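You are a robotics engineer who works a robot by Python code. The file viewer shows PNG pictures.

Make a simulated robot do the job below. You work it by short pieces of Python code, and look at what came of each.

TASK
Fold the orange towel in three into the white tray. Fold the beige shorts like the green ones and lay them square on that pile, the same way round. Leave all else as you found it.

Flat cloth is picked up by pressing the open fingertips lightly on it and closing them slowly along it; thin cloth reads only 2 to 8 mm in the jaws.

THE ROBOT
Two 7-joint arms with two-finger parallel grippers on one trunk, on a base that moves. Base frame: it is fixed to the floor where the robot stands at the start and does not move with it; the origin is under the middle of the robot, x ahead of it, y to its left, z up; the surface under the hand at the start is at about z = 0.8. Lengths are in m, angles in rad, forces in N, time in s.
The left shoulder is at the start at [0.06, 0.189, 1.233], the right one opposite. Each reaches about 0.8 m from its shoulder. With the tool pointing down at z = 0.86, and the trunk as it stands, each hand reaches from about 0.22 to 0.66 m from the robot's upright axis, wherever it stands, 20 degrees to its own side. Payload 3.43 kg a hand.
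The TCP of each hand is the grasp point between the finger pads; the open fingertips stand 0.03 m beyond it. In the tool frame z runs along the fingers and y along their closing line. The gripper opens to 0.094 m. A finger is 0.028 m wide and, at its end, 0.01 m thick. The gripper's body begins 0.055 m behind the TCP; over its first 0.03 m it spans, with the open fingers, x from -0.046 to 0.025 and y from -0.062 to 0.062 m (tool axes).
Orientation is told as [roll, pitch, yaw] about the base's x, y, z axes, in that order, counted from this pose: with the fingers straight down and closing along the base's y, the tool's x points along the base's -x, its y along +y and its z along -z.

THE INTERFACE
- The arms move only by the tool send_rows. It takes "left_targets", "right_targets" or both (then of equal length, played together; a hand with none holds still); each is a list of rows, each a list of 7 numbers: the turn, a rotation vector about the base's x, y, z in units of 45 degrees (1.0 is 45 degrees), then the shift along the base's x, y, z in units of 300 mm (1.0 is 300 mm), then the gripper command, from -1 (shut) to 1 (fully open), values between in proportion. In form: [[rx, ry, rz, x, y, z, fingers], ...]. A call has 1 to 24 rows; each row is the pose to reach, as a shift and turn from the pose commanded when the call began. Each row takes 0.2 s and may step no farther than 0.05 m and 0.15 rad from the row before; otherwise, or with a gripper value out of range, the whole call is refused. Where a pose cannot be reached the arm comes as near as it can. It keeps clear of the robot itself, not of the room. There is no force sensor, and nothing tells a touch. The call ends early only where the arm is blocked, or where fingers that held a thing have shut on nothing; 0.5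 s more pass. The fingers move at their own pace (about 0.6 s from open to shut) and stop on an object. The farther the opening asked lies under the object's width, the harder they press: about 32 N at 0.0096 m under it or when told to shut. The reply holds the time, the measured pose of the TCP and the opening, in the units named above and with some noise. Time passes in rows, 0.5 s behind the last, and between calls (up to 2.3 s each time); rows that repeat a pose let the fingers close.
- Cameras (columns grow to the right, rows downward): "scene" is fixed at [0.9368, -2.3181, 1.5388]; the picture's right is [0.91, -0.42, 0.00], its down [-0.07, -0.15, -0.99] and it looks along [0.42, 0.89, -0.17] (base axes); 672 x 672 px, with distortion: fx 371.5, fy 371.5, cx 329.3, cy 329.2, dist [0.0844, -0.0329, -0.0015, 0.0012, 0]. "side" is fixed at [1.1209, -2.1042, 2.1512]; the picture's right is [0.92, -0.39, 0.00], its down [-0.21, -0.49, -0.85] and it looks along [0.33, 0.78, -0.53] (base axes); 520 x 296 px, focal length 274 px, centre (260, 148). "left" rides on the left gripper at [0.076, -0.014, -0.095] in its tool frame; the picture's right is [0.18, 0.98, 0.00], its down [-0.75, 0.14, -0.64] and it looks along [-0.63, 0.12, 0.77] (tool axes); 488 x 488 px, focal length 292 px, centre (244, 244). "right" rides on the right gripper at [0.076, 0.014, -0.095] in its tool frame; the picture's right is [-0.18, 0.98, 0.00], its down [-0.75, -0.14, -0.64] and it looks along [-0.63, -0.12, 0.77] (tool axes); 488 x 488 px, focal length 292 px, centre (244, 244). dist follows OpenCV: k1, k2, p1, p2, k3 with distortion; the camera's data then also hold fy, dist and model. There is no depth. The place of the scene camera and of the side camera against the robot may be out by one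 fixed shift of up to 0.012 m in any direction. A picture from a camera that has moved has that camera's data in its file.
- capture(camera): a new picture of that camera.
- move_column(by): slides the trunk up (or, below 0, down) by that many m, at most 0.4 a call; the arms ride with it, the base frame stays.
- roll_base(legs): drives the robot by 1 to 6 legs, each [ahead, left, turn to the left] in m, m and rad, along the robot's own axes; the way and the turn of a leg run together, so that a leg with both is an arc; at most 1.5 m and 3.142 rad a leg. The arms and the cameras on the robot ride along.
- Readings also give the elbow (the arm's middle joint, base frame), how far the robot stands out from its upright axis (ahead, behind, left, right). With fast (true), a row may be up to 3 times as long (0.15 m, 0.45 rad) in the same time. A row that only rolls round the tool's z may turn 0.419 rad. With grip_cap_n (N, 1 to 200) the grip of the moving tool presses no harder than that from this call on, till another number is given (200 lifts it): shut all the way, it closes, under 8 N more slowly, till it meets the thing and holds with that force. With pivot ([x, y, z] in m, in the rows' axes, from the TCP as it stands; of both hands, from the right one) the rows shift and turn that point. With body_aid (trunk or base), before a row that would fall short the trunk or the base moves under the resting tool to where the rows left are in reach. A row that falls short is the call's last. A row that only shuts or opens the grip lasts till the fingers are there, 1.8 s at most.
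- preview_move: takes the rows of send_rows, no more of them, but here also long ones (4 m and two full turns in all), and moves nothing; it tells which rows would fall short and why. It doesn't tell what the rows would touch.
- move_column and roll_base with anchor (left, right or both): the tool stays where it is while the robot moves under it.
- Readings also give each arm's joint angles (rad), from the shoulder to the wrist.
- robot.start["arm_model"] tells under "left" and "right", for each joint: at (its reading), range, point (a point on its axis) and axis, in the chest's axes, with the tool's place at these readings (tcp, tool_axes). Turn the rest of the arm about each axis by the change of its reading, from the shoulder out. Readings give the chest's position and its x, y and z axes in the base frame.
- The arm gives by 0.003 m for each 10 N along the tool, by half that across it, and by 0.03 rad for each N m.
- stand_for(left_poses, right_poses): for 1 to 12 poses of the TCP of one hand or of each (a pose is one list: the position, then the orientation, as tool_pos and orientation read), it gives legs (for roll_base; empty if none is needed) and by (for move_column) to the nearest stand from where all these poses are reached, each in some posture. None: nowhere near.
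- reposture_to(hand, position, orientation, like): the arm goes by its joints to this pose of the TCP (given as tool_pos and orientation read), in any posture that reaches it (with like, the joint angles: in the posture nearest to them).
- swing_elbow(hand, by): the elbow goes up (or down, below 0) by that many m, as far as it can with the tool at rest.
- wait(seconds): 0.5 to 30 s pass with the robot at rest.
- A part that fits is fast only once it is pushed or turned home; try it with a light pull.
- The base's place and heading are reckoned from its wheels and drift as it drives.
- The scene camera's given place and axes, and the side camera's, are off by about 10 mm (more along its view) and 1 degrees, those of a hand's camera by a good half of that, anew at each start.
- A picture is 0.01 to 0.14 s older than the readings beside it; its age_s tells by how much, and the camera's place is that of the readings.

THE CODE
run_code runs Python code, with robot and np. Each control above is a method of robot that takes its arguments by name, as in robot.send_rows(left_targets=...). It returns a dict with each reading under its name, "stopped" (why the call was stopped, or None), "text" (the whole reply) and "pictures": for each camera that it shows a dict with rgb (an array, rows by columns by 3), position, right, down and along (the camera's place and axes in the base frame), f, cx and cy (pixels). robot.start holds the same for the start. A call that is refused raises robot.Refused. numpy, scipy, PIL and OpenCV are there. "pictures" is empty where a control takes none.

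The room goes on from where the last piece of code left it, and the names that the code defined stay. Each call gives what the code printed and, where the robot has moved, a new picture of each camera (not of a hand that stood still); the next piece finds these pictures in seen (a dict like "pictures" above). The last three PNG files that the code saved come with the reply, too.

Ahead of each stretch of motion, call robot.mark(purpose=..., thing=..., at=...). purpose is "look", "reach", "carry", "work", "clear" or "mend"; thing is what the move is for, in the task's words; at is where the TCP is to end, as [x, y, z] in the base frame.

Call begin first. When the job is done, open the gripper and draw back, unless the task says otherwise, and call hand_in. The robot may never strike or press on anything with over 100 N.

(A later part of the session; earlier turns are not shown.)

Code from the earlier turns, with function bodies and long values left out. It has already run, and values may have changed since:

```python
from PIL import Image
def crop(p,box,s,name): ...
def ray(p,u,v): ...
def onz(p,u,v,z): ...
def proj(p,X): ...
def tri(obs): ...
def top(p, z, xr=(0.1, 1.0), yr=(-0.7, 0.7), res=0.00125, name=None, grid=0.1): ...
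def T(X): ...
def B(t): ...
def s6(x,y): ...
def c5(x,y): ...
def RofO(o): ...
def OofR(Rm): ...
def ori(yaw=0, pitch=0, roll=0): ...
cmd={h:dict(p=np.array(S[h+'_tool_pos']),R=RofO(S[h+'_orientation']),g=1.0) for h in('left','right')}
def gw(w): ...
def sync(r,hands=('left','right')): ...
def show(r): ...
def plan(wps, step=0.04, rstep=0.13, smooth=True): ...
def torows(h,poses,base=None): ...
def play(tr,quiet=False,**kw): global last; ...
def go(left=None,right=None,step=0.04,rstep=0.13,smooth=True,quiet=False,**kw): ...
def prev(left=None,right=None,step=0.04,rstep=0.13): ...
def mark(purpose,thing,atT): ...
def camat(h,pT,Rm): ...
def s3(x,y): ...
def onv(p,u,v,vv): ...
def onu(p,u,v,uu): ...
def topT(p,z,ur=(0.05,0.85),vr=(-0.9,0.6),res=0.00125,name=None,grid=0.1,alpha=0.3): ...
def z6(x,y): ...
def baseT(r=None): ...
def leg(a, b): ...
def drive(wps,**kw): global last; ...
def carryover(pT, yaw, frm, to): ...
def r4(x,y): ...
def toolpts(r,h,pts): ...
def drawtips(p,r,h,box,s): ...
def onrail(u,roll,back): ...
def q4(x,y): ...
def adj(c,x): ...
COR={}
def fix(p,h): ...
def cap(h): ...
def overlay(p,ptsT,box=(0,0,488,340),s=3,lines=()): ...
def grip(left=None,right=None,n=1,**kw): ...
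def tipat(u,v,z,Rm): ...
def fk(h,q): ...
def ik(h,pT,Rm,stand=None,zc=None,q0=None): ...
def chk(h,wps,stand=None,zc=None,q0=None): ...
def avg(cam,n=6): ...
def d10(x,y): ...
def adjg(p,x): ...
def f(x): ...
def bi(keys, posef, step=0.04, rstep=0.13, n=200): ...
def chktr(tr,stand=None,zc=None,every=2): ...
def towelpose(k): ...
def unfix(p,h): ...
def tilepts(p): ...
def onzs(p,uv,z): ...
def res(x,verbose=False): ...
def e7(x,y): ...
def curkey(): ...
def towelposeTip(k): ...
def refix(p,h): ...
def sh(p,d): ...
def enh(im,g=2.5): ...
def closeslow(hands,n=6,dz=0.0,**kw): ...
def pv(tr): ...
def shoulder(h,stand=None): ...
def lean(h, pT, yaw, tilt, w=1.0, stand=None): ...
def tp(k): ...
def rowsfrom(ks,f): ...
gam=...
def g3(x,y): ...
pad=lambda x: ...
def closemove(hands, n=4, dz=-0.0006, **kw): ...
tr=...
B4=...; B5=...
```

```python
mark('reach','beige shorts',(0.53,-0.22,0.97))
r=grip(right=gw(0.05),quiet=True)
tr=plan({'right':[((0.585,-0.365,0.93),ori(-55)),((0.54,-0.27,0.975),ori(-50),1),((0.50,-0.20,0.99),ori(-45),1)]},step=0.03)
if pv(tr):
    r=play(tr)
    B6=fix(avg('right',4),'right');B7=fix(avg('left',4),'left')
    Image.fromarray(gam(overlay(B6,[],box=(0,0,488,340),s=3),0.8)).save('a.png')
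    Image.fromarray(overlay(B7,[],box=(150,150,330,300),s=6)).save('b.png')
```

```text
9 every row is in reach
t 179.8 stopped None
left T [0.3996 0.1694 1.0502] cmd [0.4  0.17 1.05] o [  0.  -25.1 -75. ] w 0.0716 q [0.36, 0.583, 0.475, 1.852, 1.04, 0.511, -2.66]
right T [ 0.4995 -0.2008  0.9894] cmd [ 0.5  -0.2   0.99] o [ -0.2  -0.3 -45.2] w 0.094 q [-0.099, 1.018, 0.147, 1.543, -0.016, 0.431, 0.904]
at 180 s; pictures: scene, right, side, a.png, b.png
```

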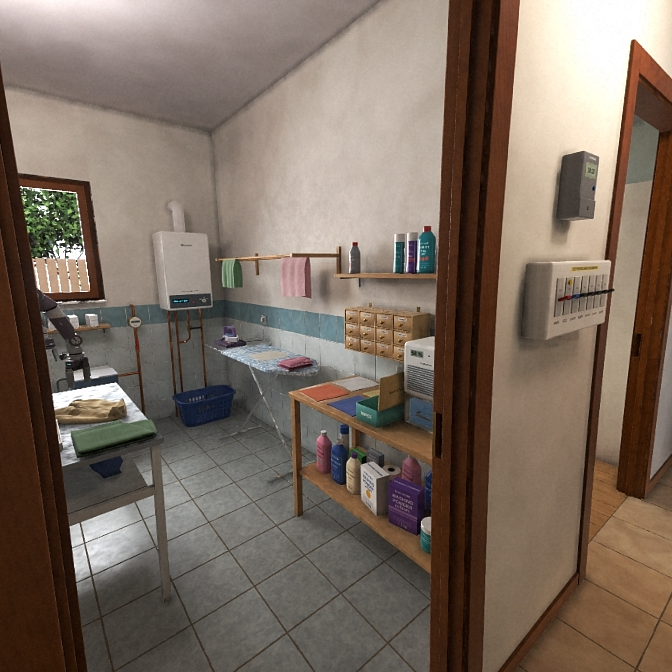

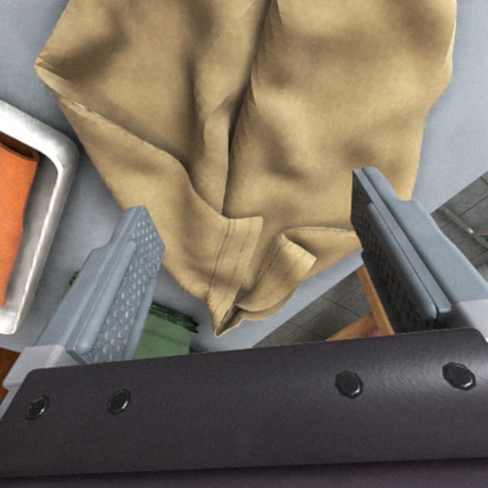

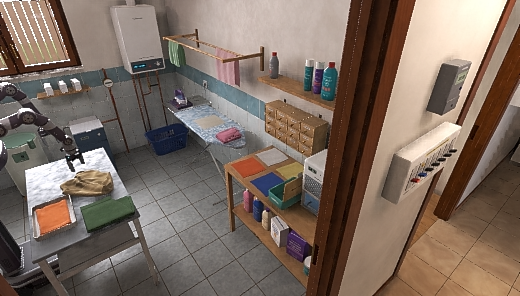

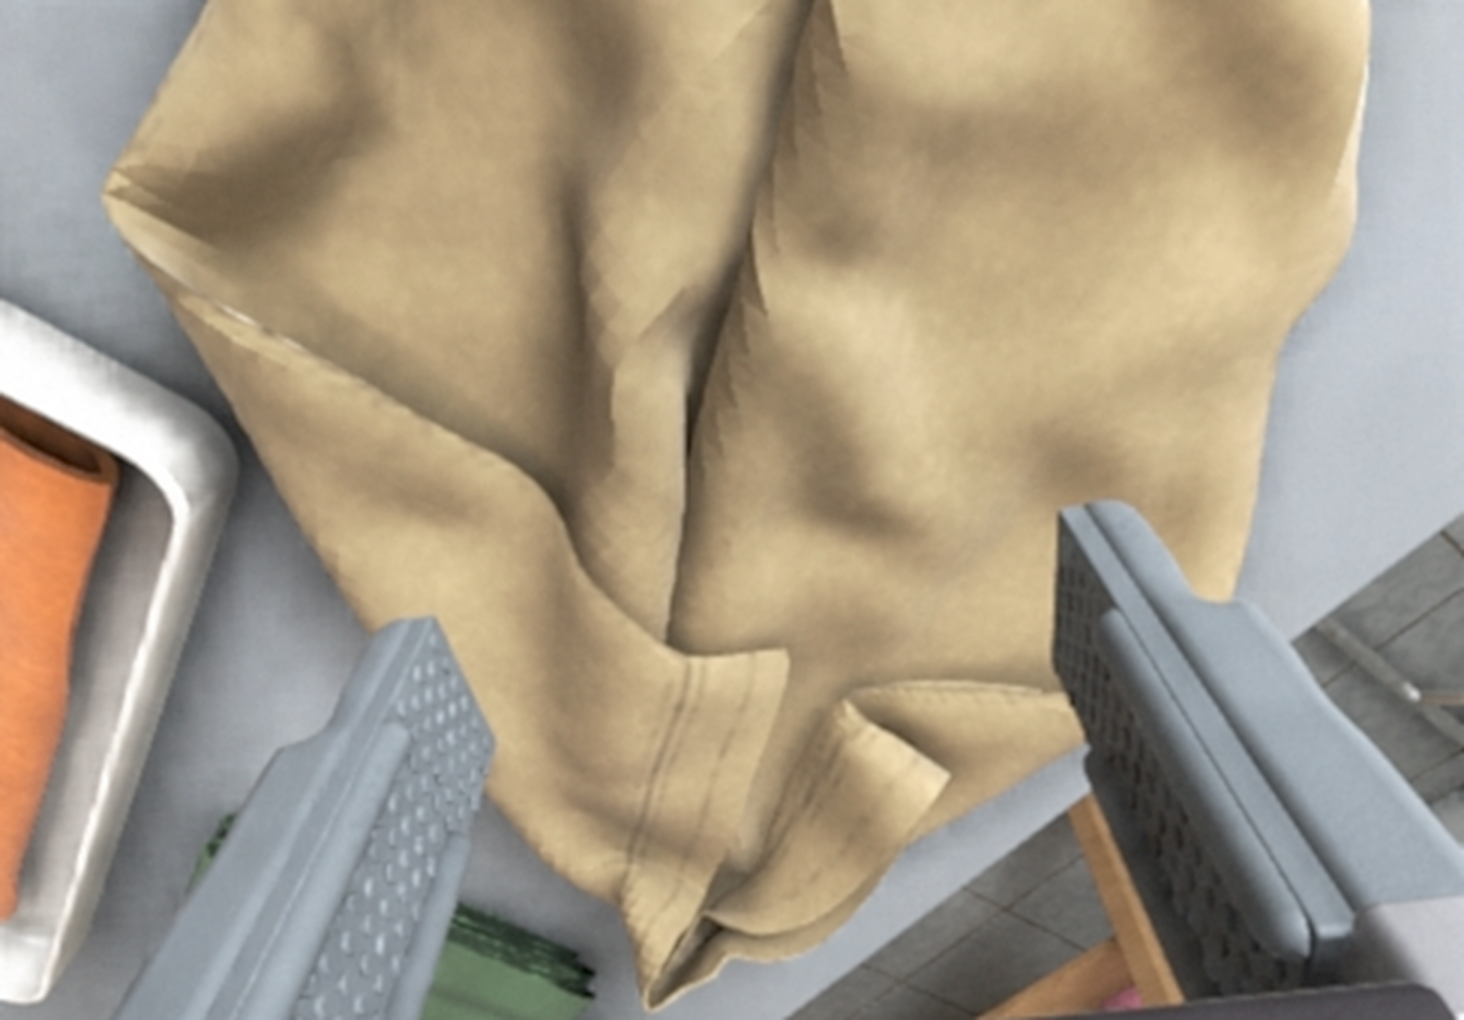

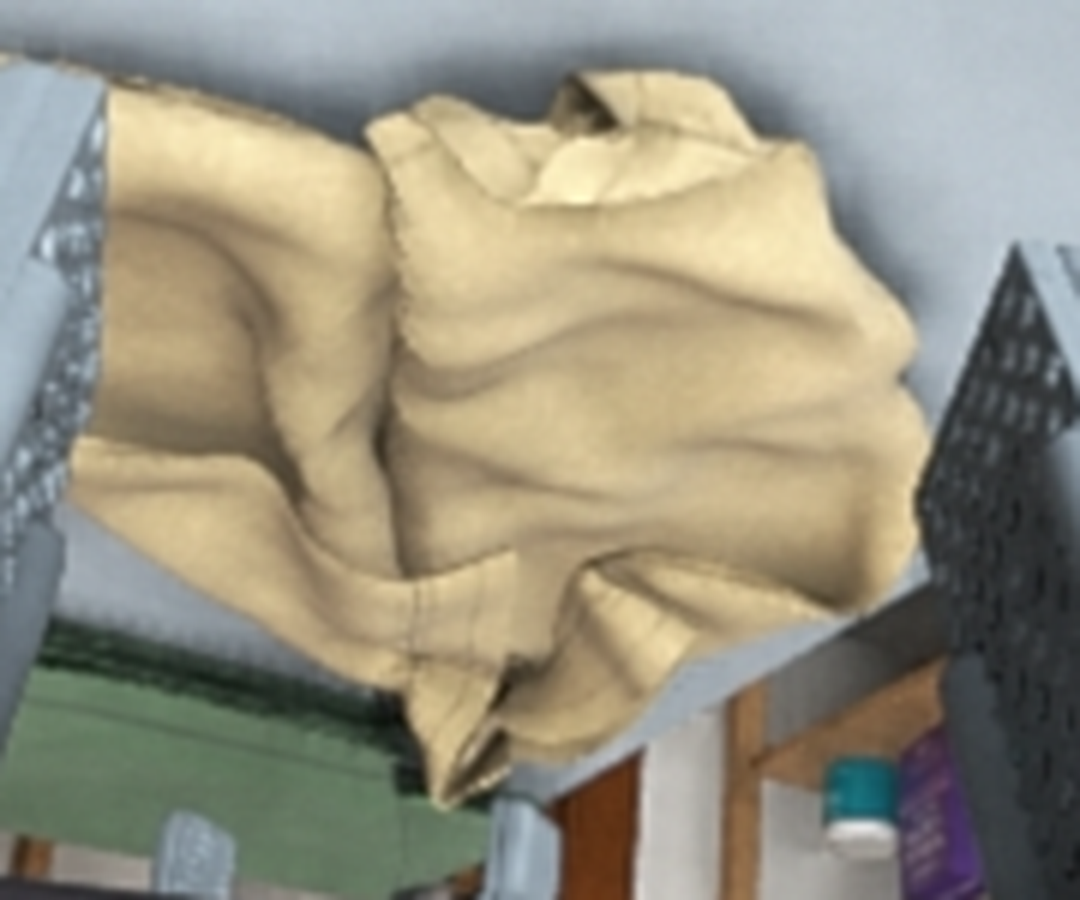

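```python
def b6(x,y): return (150+x/6-0.5,150+y/6-0.5)
for n,a,b in[('R top',(786,650),(515,550)),('R low',(685,657),(415,580)),('R band mid',(738,845),(503,665)),('R band low2',(628,870),(408,665)),('L top',(948,777),(697,635)),('L low',(848,703),(583,570)),('L edge',(895,850),(665,680)),('centre',(650,1008),(443,806)),('side kink',(530,475),(258,460))]:
    X,e=tri([(B6,*g3(*a)),(B7,*b6(*b))]);print(n,T(X).round(3),np.abs(e).max())
Image.fromarray(np.hstack([gam(topT(p,0.835,ur=(0.42,0.72),vr=(-0.42,-0.12),res=0.0004,grid=0.02,alpha=0.15),0.8) for p in(B6,B7)])).save('a.png')
```

```text
R top [ 0.57  -0.275  0.818] 1.6
R low [ 0.537 -0.286  0.835] 1.9
R band mid [ 0.606 -0.36   0.828] 0.0
R band low2 [ 0.582 -0.413  0.815] 0.0
L top [ 0.652 -0.282  0.828] 1.6
L low [ 0.604 -0.283  0.815] 0.3
L edge [ 0.66  -0.323  0.832] 1.5
centre [ 0.608 -0.425  0.87 ] 1.3
side kink [ 0.468 -0.267  0.816] 2.8
at 180 s; pictures: a.png
```

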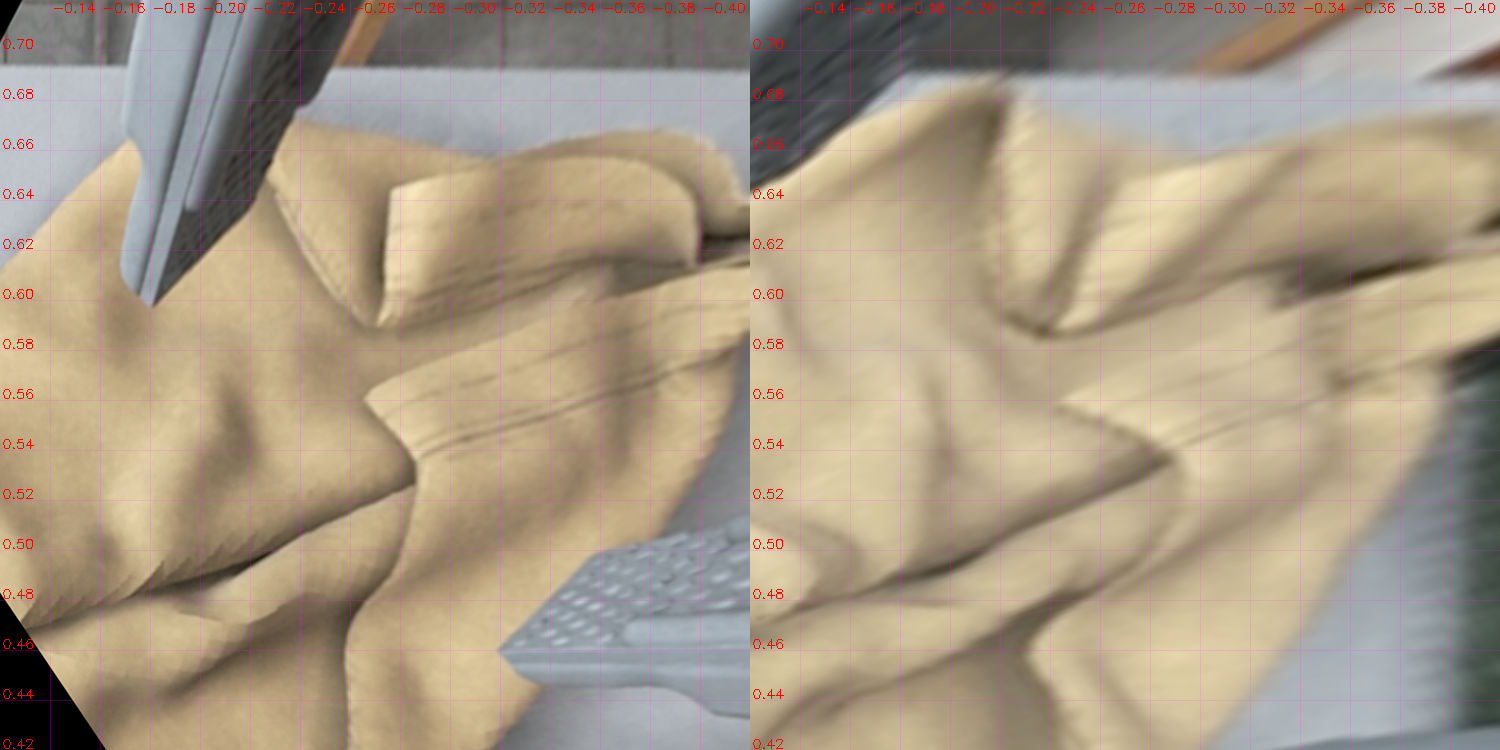

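```python
mark('reach','beige shorts',(0.625,-0.288,0.845))
r=drive([(0.03,-0.21,0)])
oL=ori(0,18)
tr=plan({'left':[(tipat(0.622,-0.287,0.875,oL),oL,gw(0.045))],'right':[((0.40,-0.40,0.99),ori(40,10),gw(0.06))]},step=0.035)
if pv(tr):
    r=play(tr)
    B8=fix(avg('left',4),'left');B9=fix(avg('right',4),'right')
    pts=[(0.652,-0.282,0.828),(0.604,-0.283,0.815),(0.57,-0.275,0.818),(0.537,-0.286,0.835)]
    Image.fromarray(np.hstack([gam(overlay(B8,pts,box=(100,0,400,300),s=3),0.8),gam(overlay(B9,pts,box=(130,100,430,400),s=3),0.8)])).save('a.png')
```

```text
base [ 0.032 -0.211  0.139] None
t 181.7 stopped None
left T [0.4325 0.015  1.0506] cmd [0.4325 0.015  1.0506] o [  0.  -25.  -74.9] w 0.0716 q [0.36, 0.583, 0.475, 1.852, 1.04, 0.511, -2.66]
right T [ 0.5326 -0.3555  0.9894] cmd [ 0.5326 -0.3555  0.9894] o [  0.1   0.1 -45.1] w 0.094 q [-0.094, 1.018, 0.147, 1.543, 0.002, 0.433, 0.885]
12 every row is in reach
t 186.0 stopped None
left T [ 0.6121 -0.2864  0.9028] cmd [ 0.6127 -0.287   0.9035] o [  0.1 -18.1   0.1] w 0.0447 q [-0.531, 1.761, -0.284, 0.911, 2.803, -0.501, -2.335]
right T [ 0.4001 -0.3987  0.9902] cmd [ 0.4  -0.4   0.99] o [  0.3 -10.   40. ] w 0.06 q [0.087, 0.066, 1.531, 1.248, 0.632, 0.213, -1.395]
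at 186 s; pictures: scene, right, left, side, a.png
```

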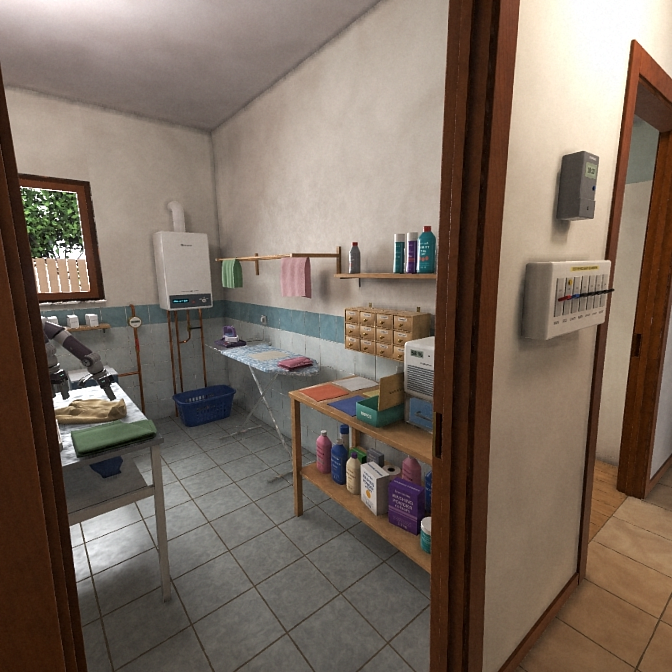

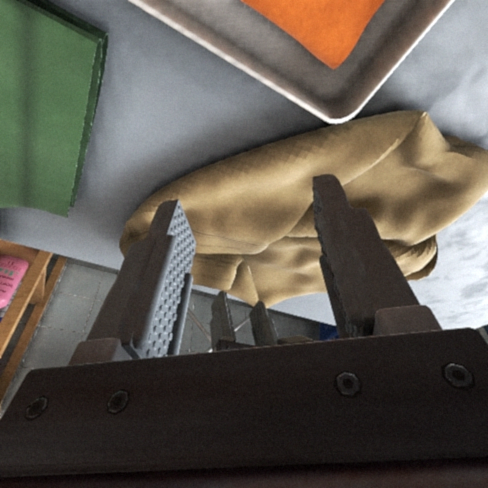

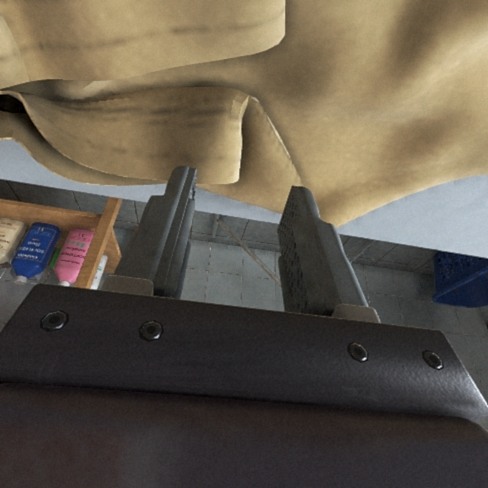

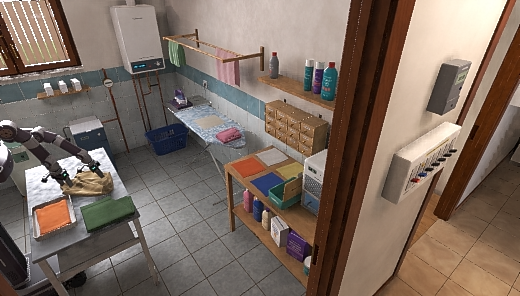

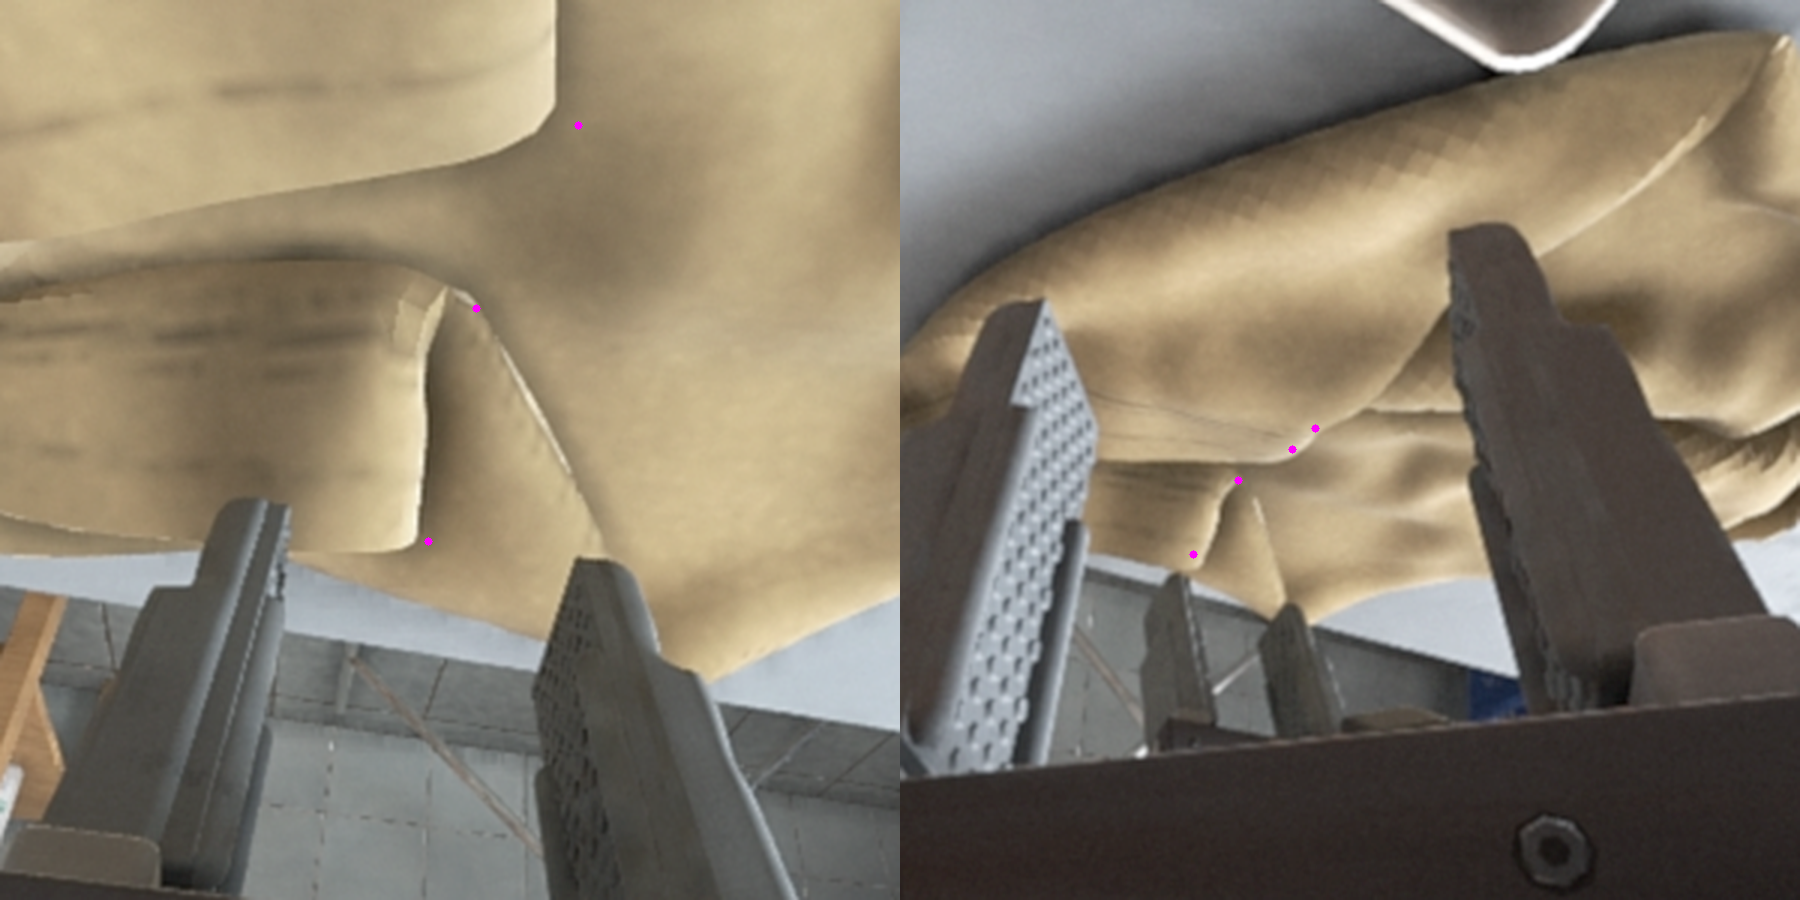

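```python
for n,obs in[('L top',[(B8,237,182),(B9,230,289),(B6,*g3(948,777))]),('L low',[(B8,249,96),(B9,241,261),(B6,*g3(848,703))]),('R top',[(B8,283,40),(B9,259,253),(B6,*g3(786,650))])]:
    X,e=tri(obs);print(n,T(X).round(4),np.abs(e).max());X,e=tri(obs[:2]);print('   ',T(X).round(4),np.abs(e).max())
print(T(B8['position']).round(3))
```

```text
L top [ 0.6471 -0.2817  0.835 ] 6.8
    [ 0.6341 -0.2873  0.8474] 0.9
L low [ 0.6037 -0.2856  0.8149] 4.8
    [ 0.596  -0.2897  0.8248] 0.2
R top [ 0.5698 -0.2768  0.8207] 6.0
    [ 0.5657 -0.2808  0.8294] 0.7
[ 0.511 -0.302  0.969]
at 186 s; pictures: none, as the robot has not moved
```

```python
tr=plan({'left':[(tipat(0.622,-0.292,0.8205,oL),oL)]},step=0.02)
if pv(tr):
    r=play(tr,quiet=True)
    r=closemove(['left'],n=3)
    mark('work','beige shorts',(0.59,-0.285,0.92))
    r=go(left=[(tipat(0.612,-0.287,0.885,oL),oL)],step=0.02)
    B8=cap('left');B9=cap('right')
    Image.fromarray(np.hstack([gam(overlay(B8,[],box=(100,0,400,300),s=3),0.8),gam(overlay(B9,[],box=(130,100,430,400),s=3),0.8)])).save('a.png')
```

```text
3 left hand would fall short: row 3 (row 3: joint 5 at its end (1 is at the shoulder); short by 0.014 m and 0.0 rad; the last pose is in reach with the trunk moved by -0.15 m; with body_aid the robot looks for a place from which the rows are in reach)
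at 186 s; pictures: scene, side
```

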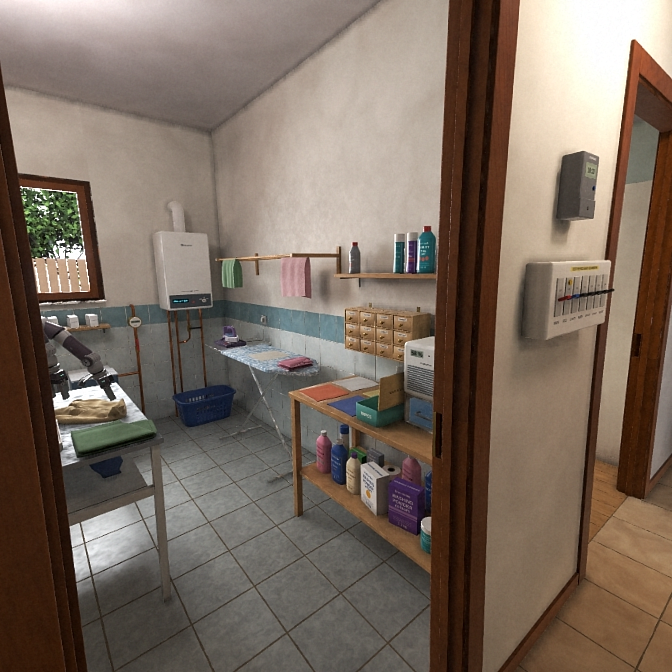

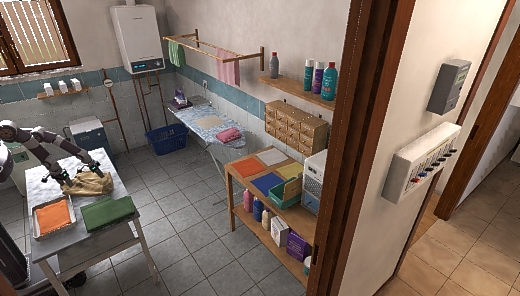

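```python
oL=ori(0,22)
pT=tipat(0.612,-0.29,0.865,oL)
q,e,er=ik('left',pT,oL,q0=[-0.53,1.5,0.1,0.9,-0.4,0.4,0.8]);print(q.round(2),e,er)
mark('mend','beige shorts',pT)
r=robot.reposture_to(hand='left',position=[float(x) for x in B(pT)],orientation=[float(x) for x in OofR(oL)],like=[float(x) for x in q]);last=r;sync(r,['left']);show(r)
tr=plan({'left':[(tipat(0.622,-0.292,0.8215,oL),oL)]},step=0.02)
if pv(tr):
    mark('reach','beige shorts',tipat(0.622,-0.292,0.8215,oL))
    r=play(tr,quiet=True)
    r=closemove(['left'],n=3)
    mark('work','beige shorts',(0.59,-0.285,0.92))
    r=go(left=[(tipat(0.612,-0.287,0.885,oL),oL)],step=0.02)
    B8=cap('left');B9=cap('right')
    Image.fromarray(np.hstack([gam(overlay(B8,[],box=(100,0,400,300),s=3),0.8),gam(overlay(B9,[],box=(130,100,430,400),s=3),0.8)])).save('a.png')
```

```text
[-0.55  1.57  0.11  0.78 -0.53  0.4   1.01] 1.4695873843062832e-08 1.2350025848609185e-07
t 189.7 stopped None
left T [ 0.6008 -0.29    0.8932] cmd [ 0.6008 -0.29    0.8932] o [ -0.1 -22.1  -0. ] w 0.0447 q [-0.56, 1.845, -0.48, 1.119, -0.565, 0.377, 1.056]
right T [ 0.3999 -0.3984  0.9902] cmd [ 0.4  -0.4   0.99] o [  0.3 -10.   40. ] w 0.06 q [0.086, 0.07, 1.522, 1.258, 0.644, 0.209, -1.405]
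3 every row is in reach
time: 191.2
left_tool_pos: [0.6552, -0.1323, 0.8863]
left_orientation: [-0.002, -0.386, 0.249]
left_gripper_width: 0.0447
left_joint angles: [-0.559, 1.866, -0.463, 1.066, -0.545, 0.389, 1.031]
left_elbow: [0.3919, -0.0921, 1.2681]
right_tool_pos: [0.4858, -0.2874, 0.9903]
right_orientation: [0.005, -0.174, 0.948]
right_gripper_width: 0.06
right_joint angles: [0.086, 0.07, 1.522, 1.258, 0.644, 0.209, -1.405]
right_elbow: [0.3541, -0.335, 1.442]
left joints allow a turn about the tool's z of: [4.014, -1.92]
trunk travel left (down, up): [-0.894, 0.096]
robot x, y, heading: [0.083, -0.1967, 0.252]
stands out: [0.59, 0.24, 0.28, 0.27]
chest position: [0.0845, -0.196, 1.3216]
chest axes: [[0.968, 0.251, -0.0016], [-0.251, 0.968, 0.001], [0.0018, -0.0005, 1.0]]
stopped in row 2 (left hand): the arm was blocked (arm near the robot's body); the commanded pose is now the measured one
t 191.2 stopped stopped in row 2 (left hand): the arm was blocked (arm near the robot's body); the commanded pose is now the measured one
left T [ 0.6022 -0.29    0.8863] cmd [ 0.6108 -0.292   0.8493] o [ -0.1 -22.1  -0. ] w 0.0447 q [-0.559, 1.866, -0.463, 1.066, -0.545, 0.389, 1.031]
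right T [ 0.3998 -0.3985  0.9903] cmd [ 0.4  -0.4   0.99] o [  0.3 -10.   40. ] w 0.06 q [0.086, 0.07, 1.522, 1.258, 0.644, 0.209, -1.405]
Traceback (most recent call last):
  File "code65", line 10, in <module>
    r=play(tr,quiet=True)
  File "code4", line 60, in play
    print(r['text']); show(r); sync(r,hs); raise RuntimeError('stopped')
                                           ^^^^^^^^^^^^^^^^^^^^^^^^^^^^^
RuntimeError: stopped
at 191 s; pictures: scene, left, side
```

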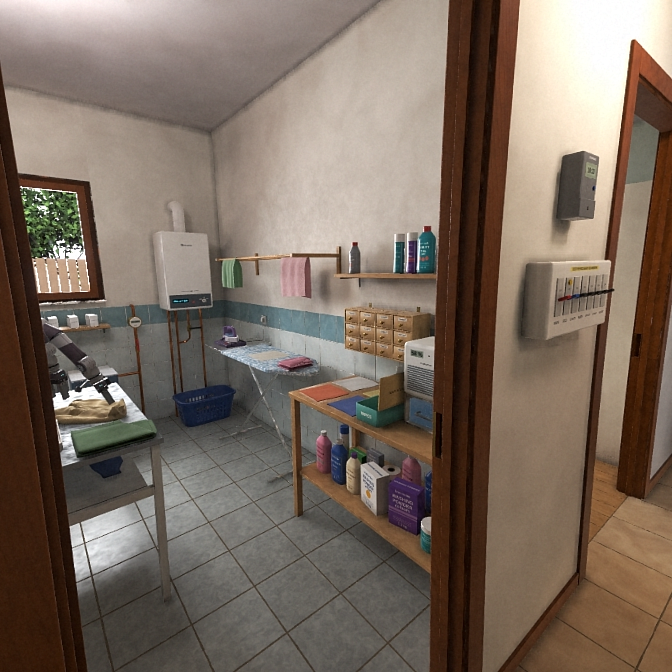

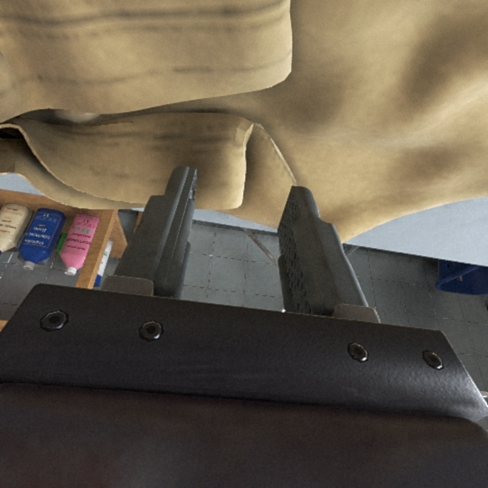

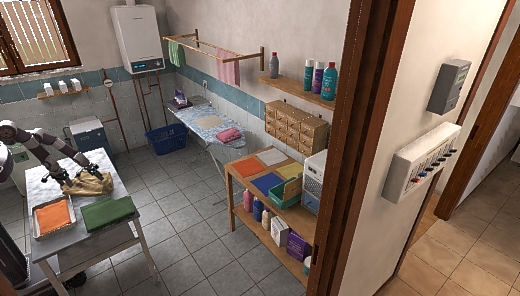

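```python
r=robot.move_column(by=-0.037);last=r;sync(r);show(r)
B8=cap('left')
r=grip(left=-1)
mark('work','beige shorts',(0.59,-0.285,0.92))
r=go(left=[(tipat(0.602,-0.285,0.885,oL),oL)],step=0.02)
B8b=cap('left');B9=cap('right')
Image.fromarray(np.hstack([gam(overlay(p,[],box=b,s=2),0.8) for p,b in((B8,(100,0,400,300)),(B8b,(100,0,400,300)),(B9,(130,100,430,400)))])).save('a.png')
```

```text
t 192.3 stopped None
left T [ 0.6024 -0.2899  0.8505] cmd [ 0.6024 -0.2899  0.8505] o [ -0.1 -22.1  -0. ] w 0.0447 q [-0.559, 1.873, -0.459, 1.056, -0.545, 0.389, 1.03]
right T [ 0.4001 -0.3984  0.9541] cmd [ 0.4001 -0.3984  0.9541] o [  0.3 -10.   40. ] w 0.06 q [0.086, 0.073, 1.532, 1.243, 0.642, 0.209, -1.403]
t 193.1 stopped None
left T [ 0.6027 -0.2898  0.8497] cmd [ 0.6024 -0.2899  0.8505] o [  0.  -21.9  -0.1] w 0.0 q [-0.559, 1.874, -0.456, 1.047, -0.536, 0.396, 1.021]
right T [ 0.4004 -0.3984  0.9538] cmd [ 0.4001 -0.3984  0.9541] o [  0.3 -10.   40. ] w 0.06 q [0.086, 0.075, 1.532, 1.243, 0.642, 0.209, -1.403]
t 194.5 stopped None
left T [ 0.5903 -0.2846  0.912 ] cmd [ 0.5908 -0.285   0.9128] o [  0. -22.   0.] w 0.0 q [-0.562, 1.637, -0.48, 1.396, -0.674, 0.323, 1.173]
right T [ 0.4001 -0.3984  0.9538] cmd [ 0.4001 -0.3984  0.9541] o [  0.3 -10.   40. ] w 0.06 q [0.086, 0.075, 1.532, 1.243, 0.642, 0.209, -1.403]
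at 194 s; pictures: scene, right, left, side, a.png
```

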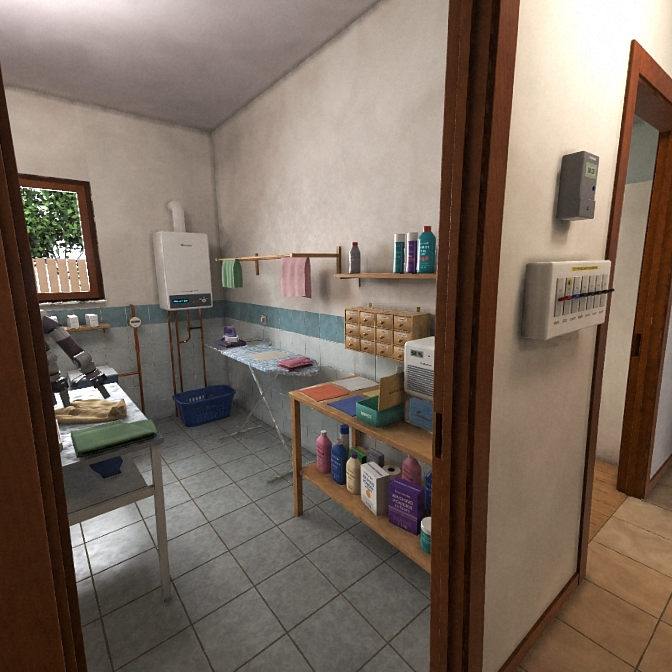

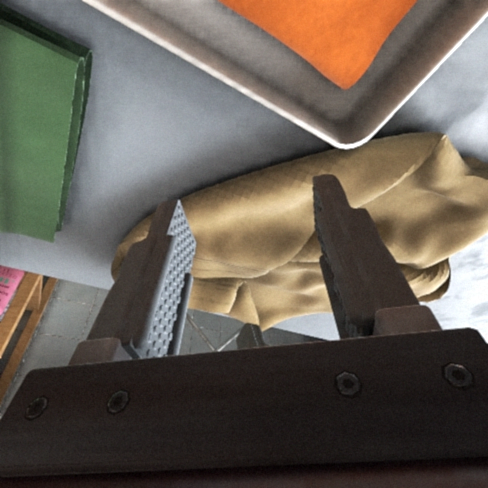

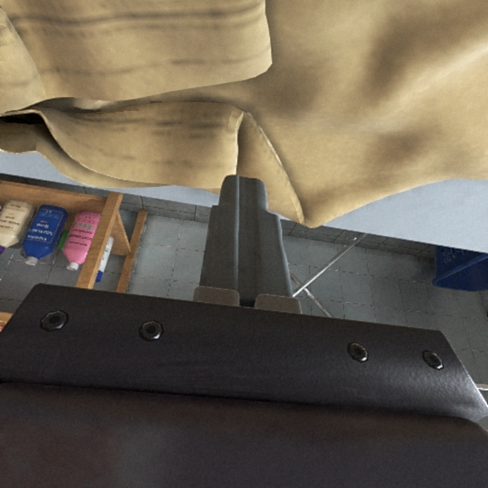

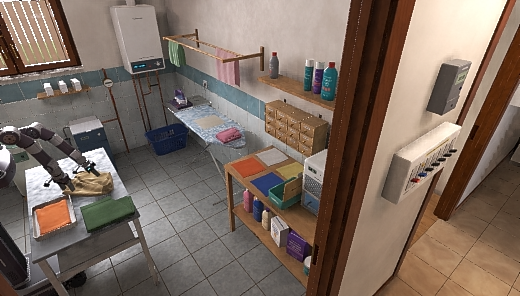

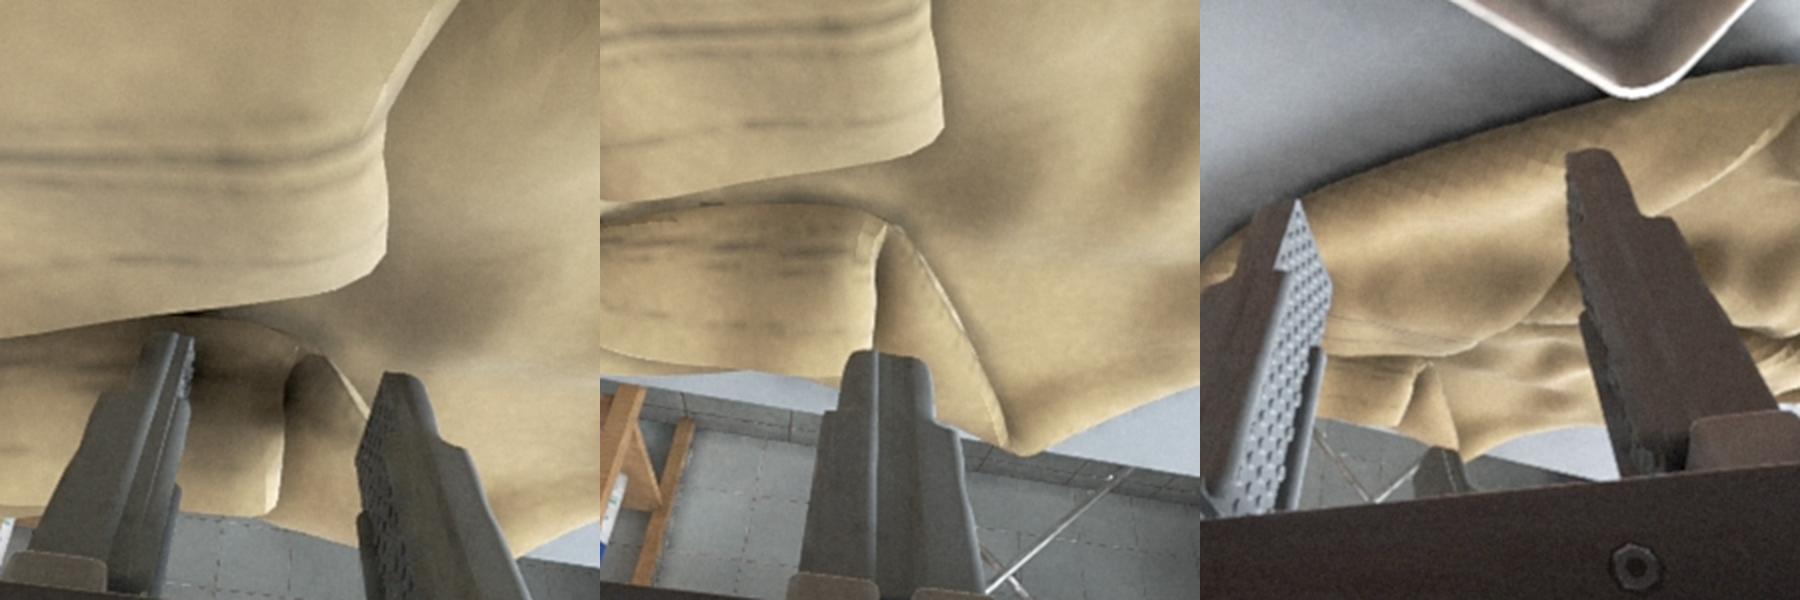

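```python
for n,obs in[('L low',[(B8,250,173.5),(B8b,243.5,112)]),('L low2',[(B8,260,177),(B8b,250,114)]),('R corner',[(B8,292.5,127.5),(B8b,271.5,63.5)]),('R corner2',[(B8,284,138),(B8b,264,73)]),('R band line',[(B8,292,58),(B8b,265,0)])]:
    X,e=tri(obs);print(n,T(X).round(4),np.abs(e).max())
X,e=tri([(B8,237.5,256),(B9,230,220+(425-360)/2+60)]);
for z in(0.81,0.82,0.83): print('L top',T(onz(B8,237.5,256,z)).round(3),proj(B9,onz(B8,237.5,256,z)).round(1))
B9=fix(avg('right',4),'right')
Image.fromarray(gam(overlay(B9,[T(onz(B8,237.5,256,z)) for z in(0.81,0.82,0.83,0.84)]+[T(onz(B8,250,173.5,z)) for z in(0.81,0.82)],box=(190,230,330,345),s=9),0.8)).save('a.png')
```

```text
L low [ 0.6096 -0.2873  0.8062] 0.4
L low2 [ 0.6074 -0.2828  0.8094] 0.5
R corner [ 0.5707 -0.2787  0.8154] 0.8
R corner2 [ 0.5751 -0.2811  0.8171] 1.9
R band line [ 0.5405 -0.2894  0.8267] 1.5
L top [ 0.698 -0.279  0.81 ] [215.4 309.6]
L top [ 0.678 -0.281  0.82 ] [219.3 309.6]
L top [ 0.658 -0.284  0.83 ] [223.7 309.6]
at 194 s; pictures: a.png
```

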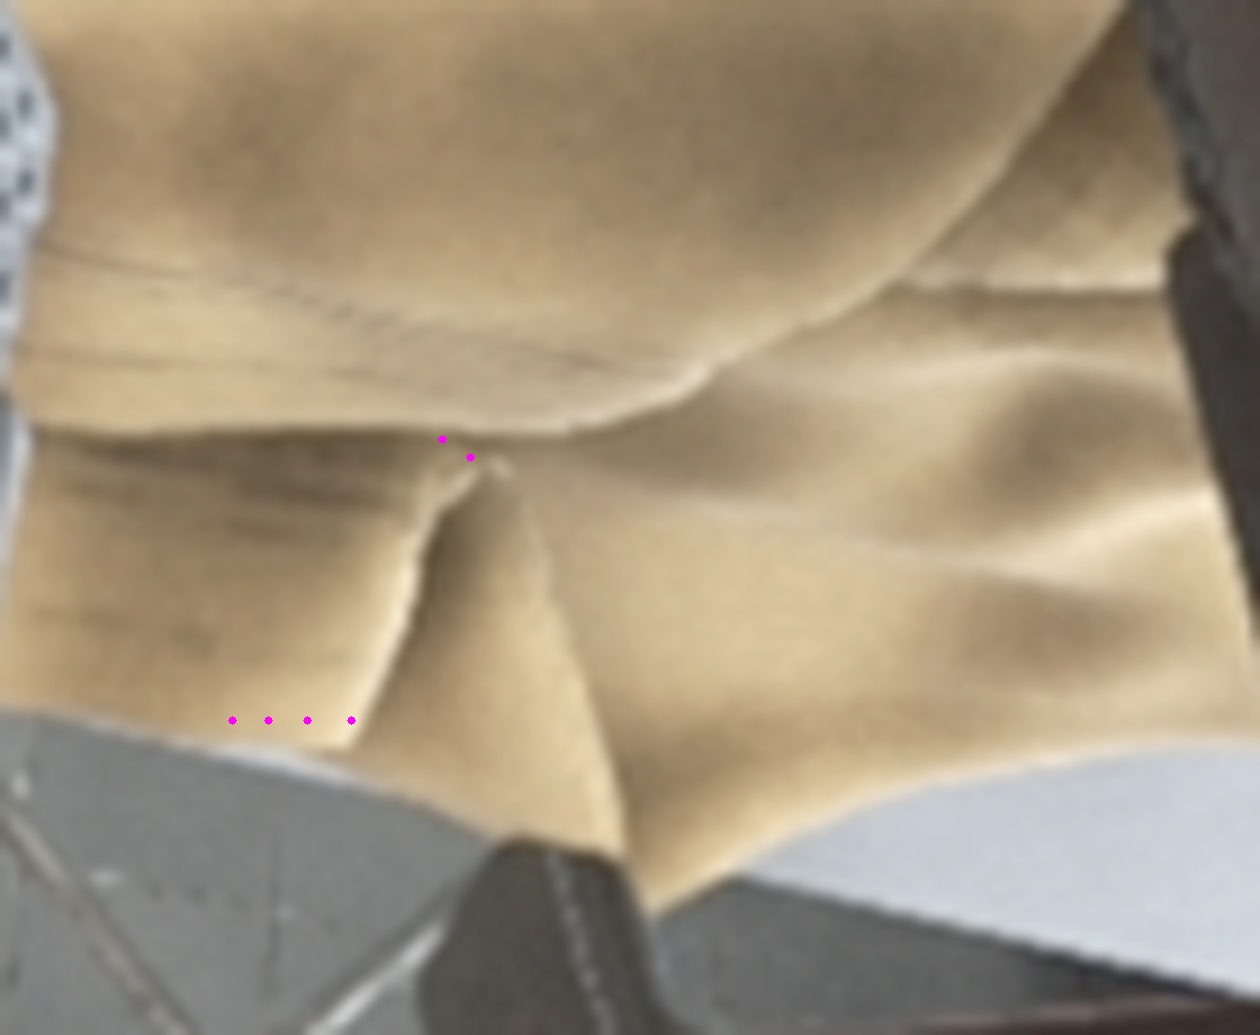

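```python
oL=ori(0,24)
tgt=tipat(0.644,-0.290,0.813,oL)
mark('mend','beige shorts',tgt)
tr=plan({'left':[(tgt+[0,0,0.068],oL,gw(0.045))]},step=0.014)
if pv(tr):
    r=play(tr,quiet=True)
    r=robot.move_column(by=-0.068,anchor='right');last=r;sync(r);show(r)
    B8=cap('left');B9=cap('right')
    Image.fromarray(np.hstack([gam(overlay(p,[],box=b,s=s_),0.8) for p,b,s_ in((B8,(120,60,380,300),3),(B9,(160,200,340,380),4))])).save('a.png')
```

```text
3 every row is in reach
t 200.3 stopped None
left T [ 0.6321 -0.2898  0.8556] cmd [ 0.6321 -0.2898  0.8556] o [  0.1 -23.8  -0.1] w 0.0452 q [-0.536, 1.712, -0.291, 0.965, -0.504, 0.442, 0.955]
right T [ 0.4001 -0.3985  0.9541] cmd [ 0.4001 -0.3985  0.9541] o [  0.3 -10.   40. ] w 0.06 q [0.086, -0.033, 1.44, 1.393, 0.527, 0.251, -1.286]
at 200 s; pictures: scene, left, side, a.png
```

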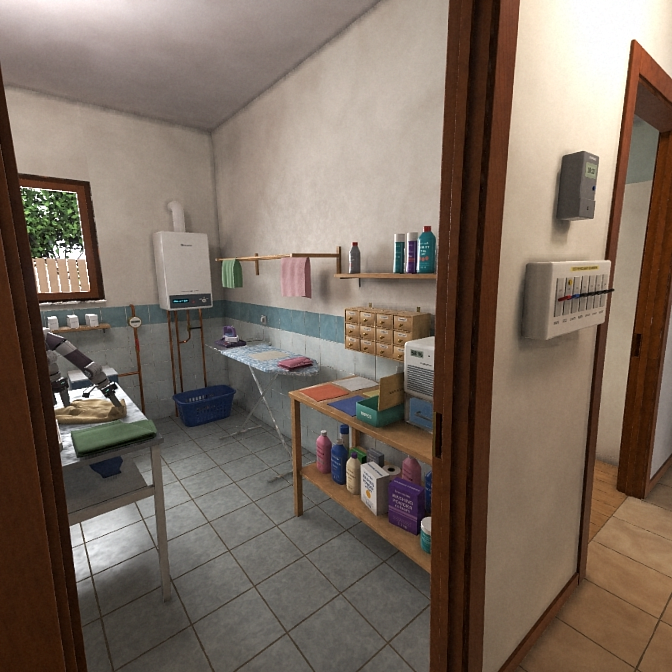

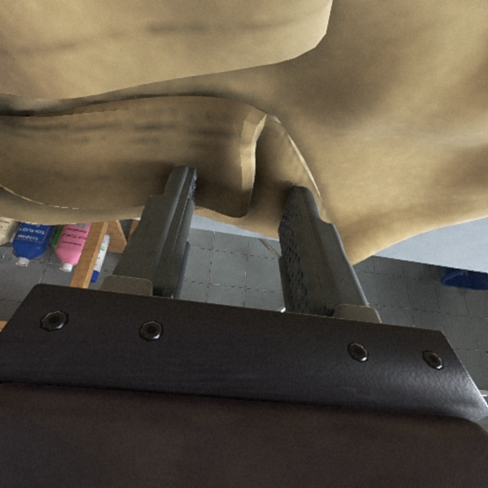

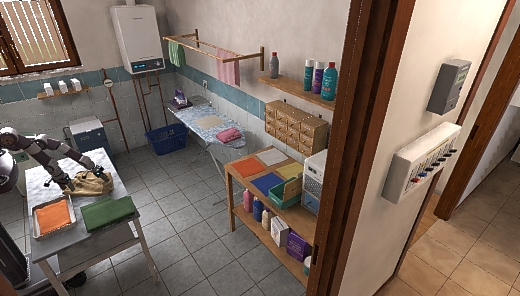

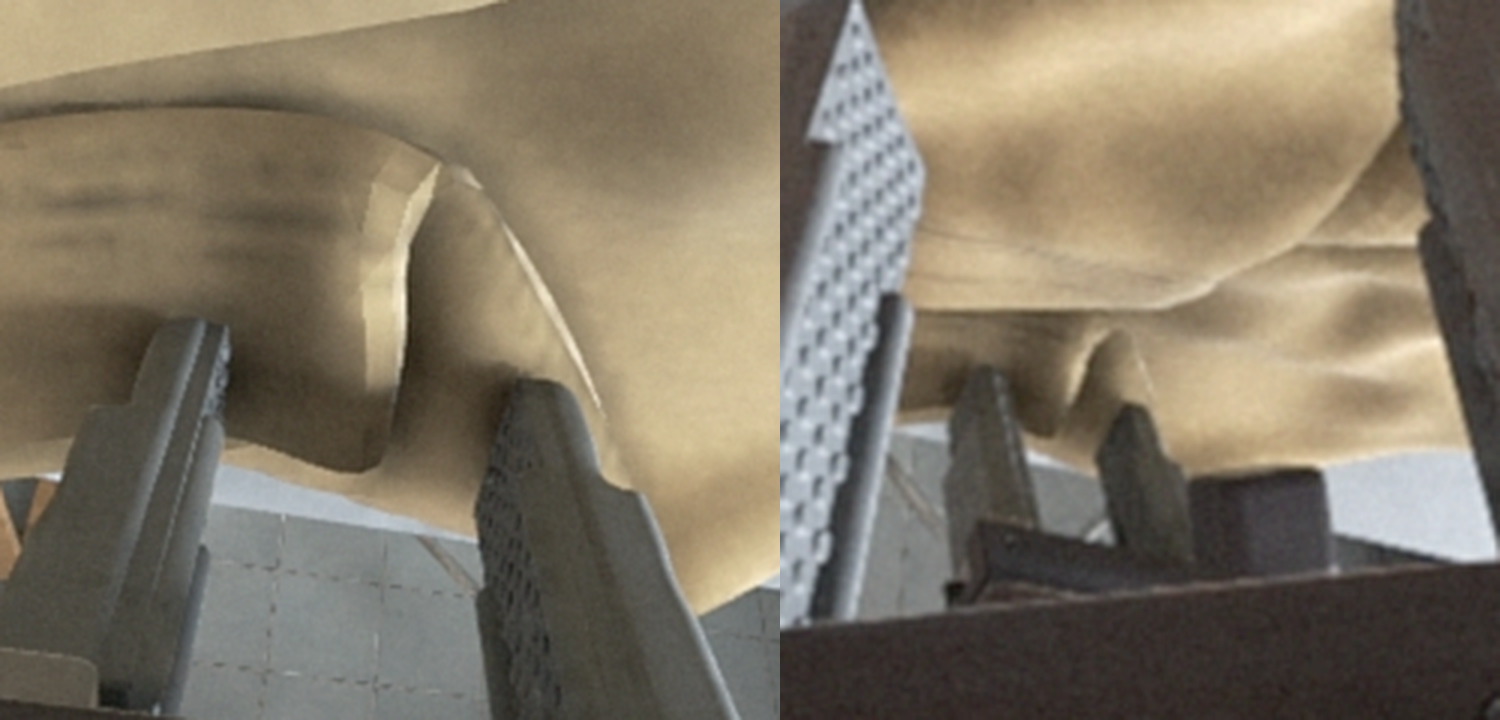

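```python
print(last['chest position'],last['text'][-200:])
r=go(left=[(tipat(0.642,-0.289,0.8155,oL),oL)],step=0.007)
B8=cap('left')
r=closemove(['left'],n=3)
B8b=cap('left');B9=cap('right')
Image.fromarray(np.hstack([gam(overlay(p,[],box=b,s=s_),0.8) for p,b,s_ in((B8,(150,80,350,280),3),(B8b,(150,80,350,280),3),(B9,(160,200,310,350),4))])).save('a.png')
```

```text
[0.0845, -0.1956, 1.25] , y, heading: [0.083, -0.1967, 0.252]
stands out: [0.62, 0.24, 0.28, 0.27]
chest position: [0.0845, -0.1956, 1.25]
chest axes: [[0.968, 0.251, -0.0019], [-0.251, 0.968, 0.0009], [0.002, -0.0004, 1.0]]
t 201.0 stopped None
left T [ 0.6298 -0.2894  0.8434] cmd [ 0.6298 -0.289   0.8429] o [  0.1 -23.8   0. ] w 0.0452 q [-0.538, 1.745, -0.286, 0.929, -0.508, 0.44, 0.96]
right T [ 0.4    -0.3983  0.9542] cmd [ 0.4001 -0.3985  0.9541] o [  0.3 -10.   40. ] w 0.06 q [0.086, -0.033, 1.44, 1.393, 0.527, 0.25, -1.285]
t 207.9 stopped None
left T [ 0.63   -0.289   0.8436] cmd [ 0.6298 -0.289   0.8429] o [ -0.1 -23.8   0.1] w 0.0035 q [-0.536, 1.742, -0.283, 0.932, -0.504, 0.435, 0.958]
right T [ 0.4    -0.3984  0.9542] cmd [ 0.4001 -0.3985  0.9541] o [  0.3 -10.   40. ] w 0.06 q [0.086, -0.031, 1.44, 1.393, 0.527, 0.25, -1.285]
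at 208 s; pictures: scene, left, side, a.png
```

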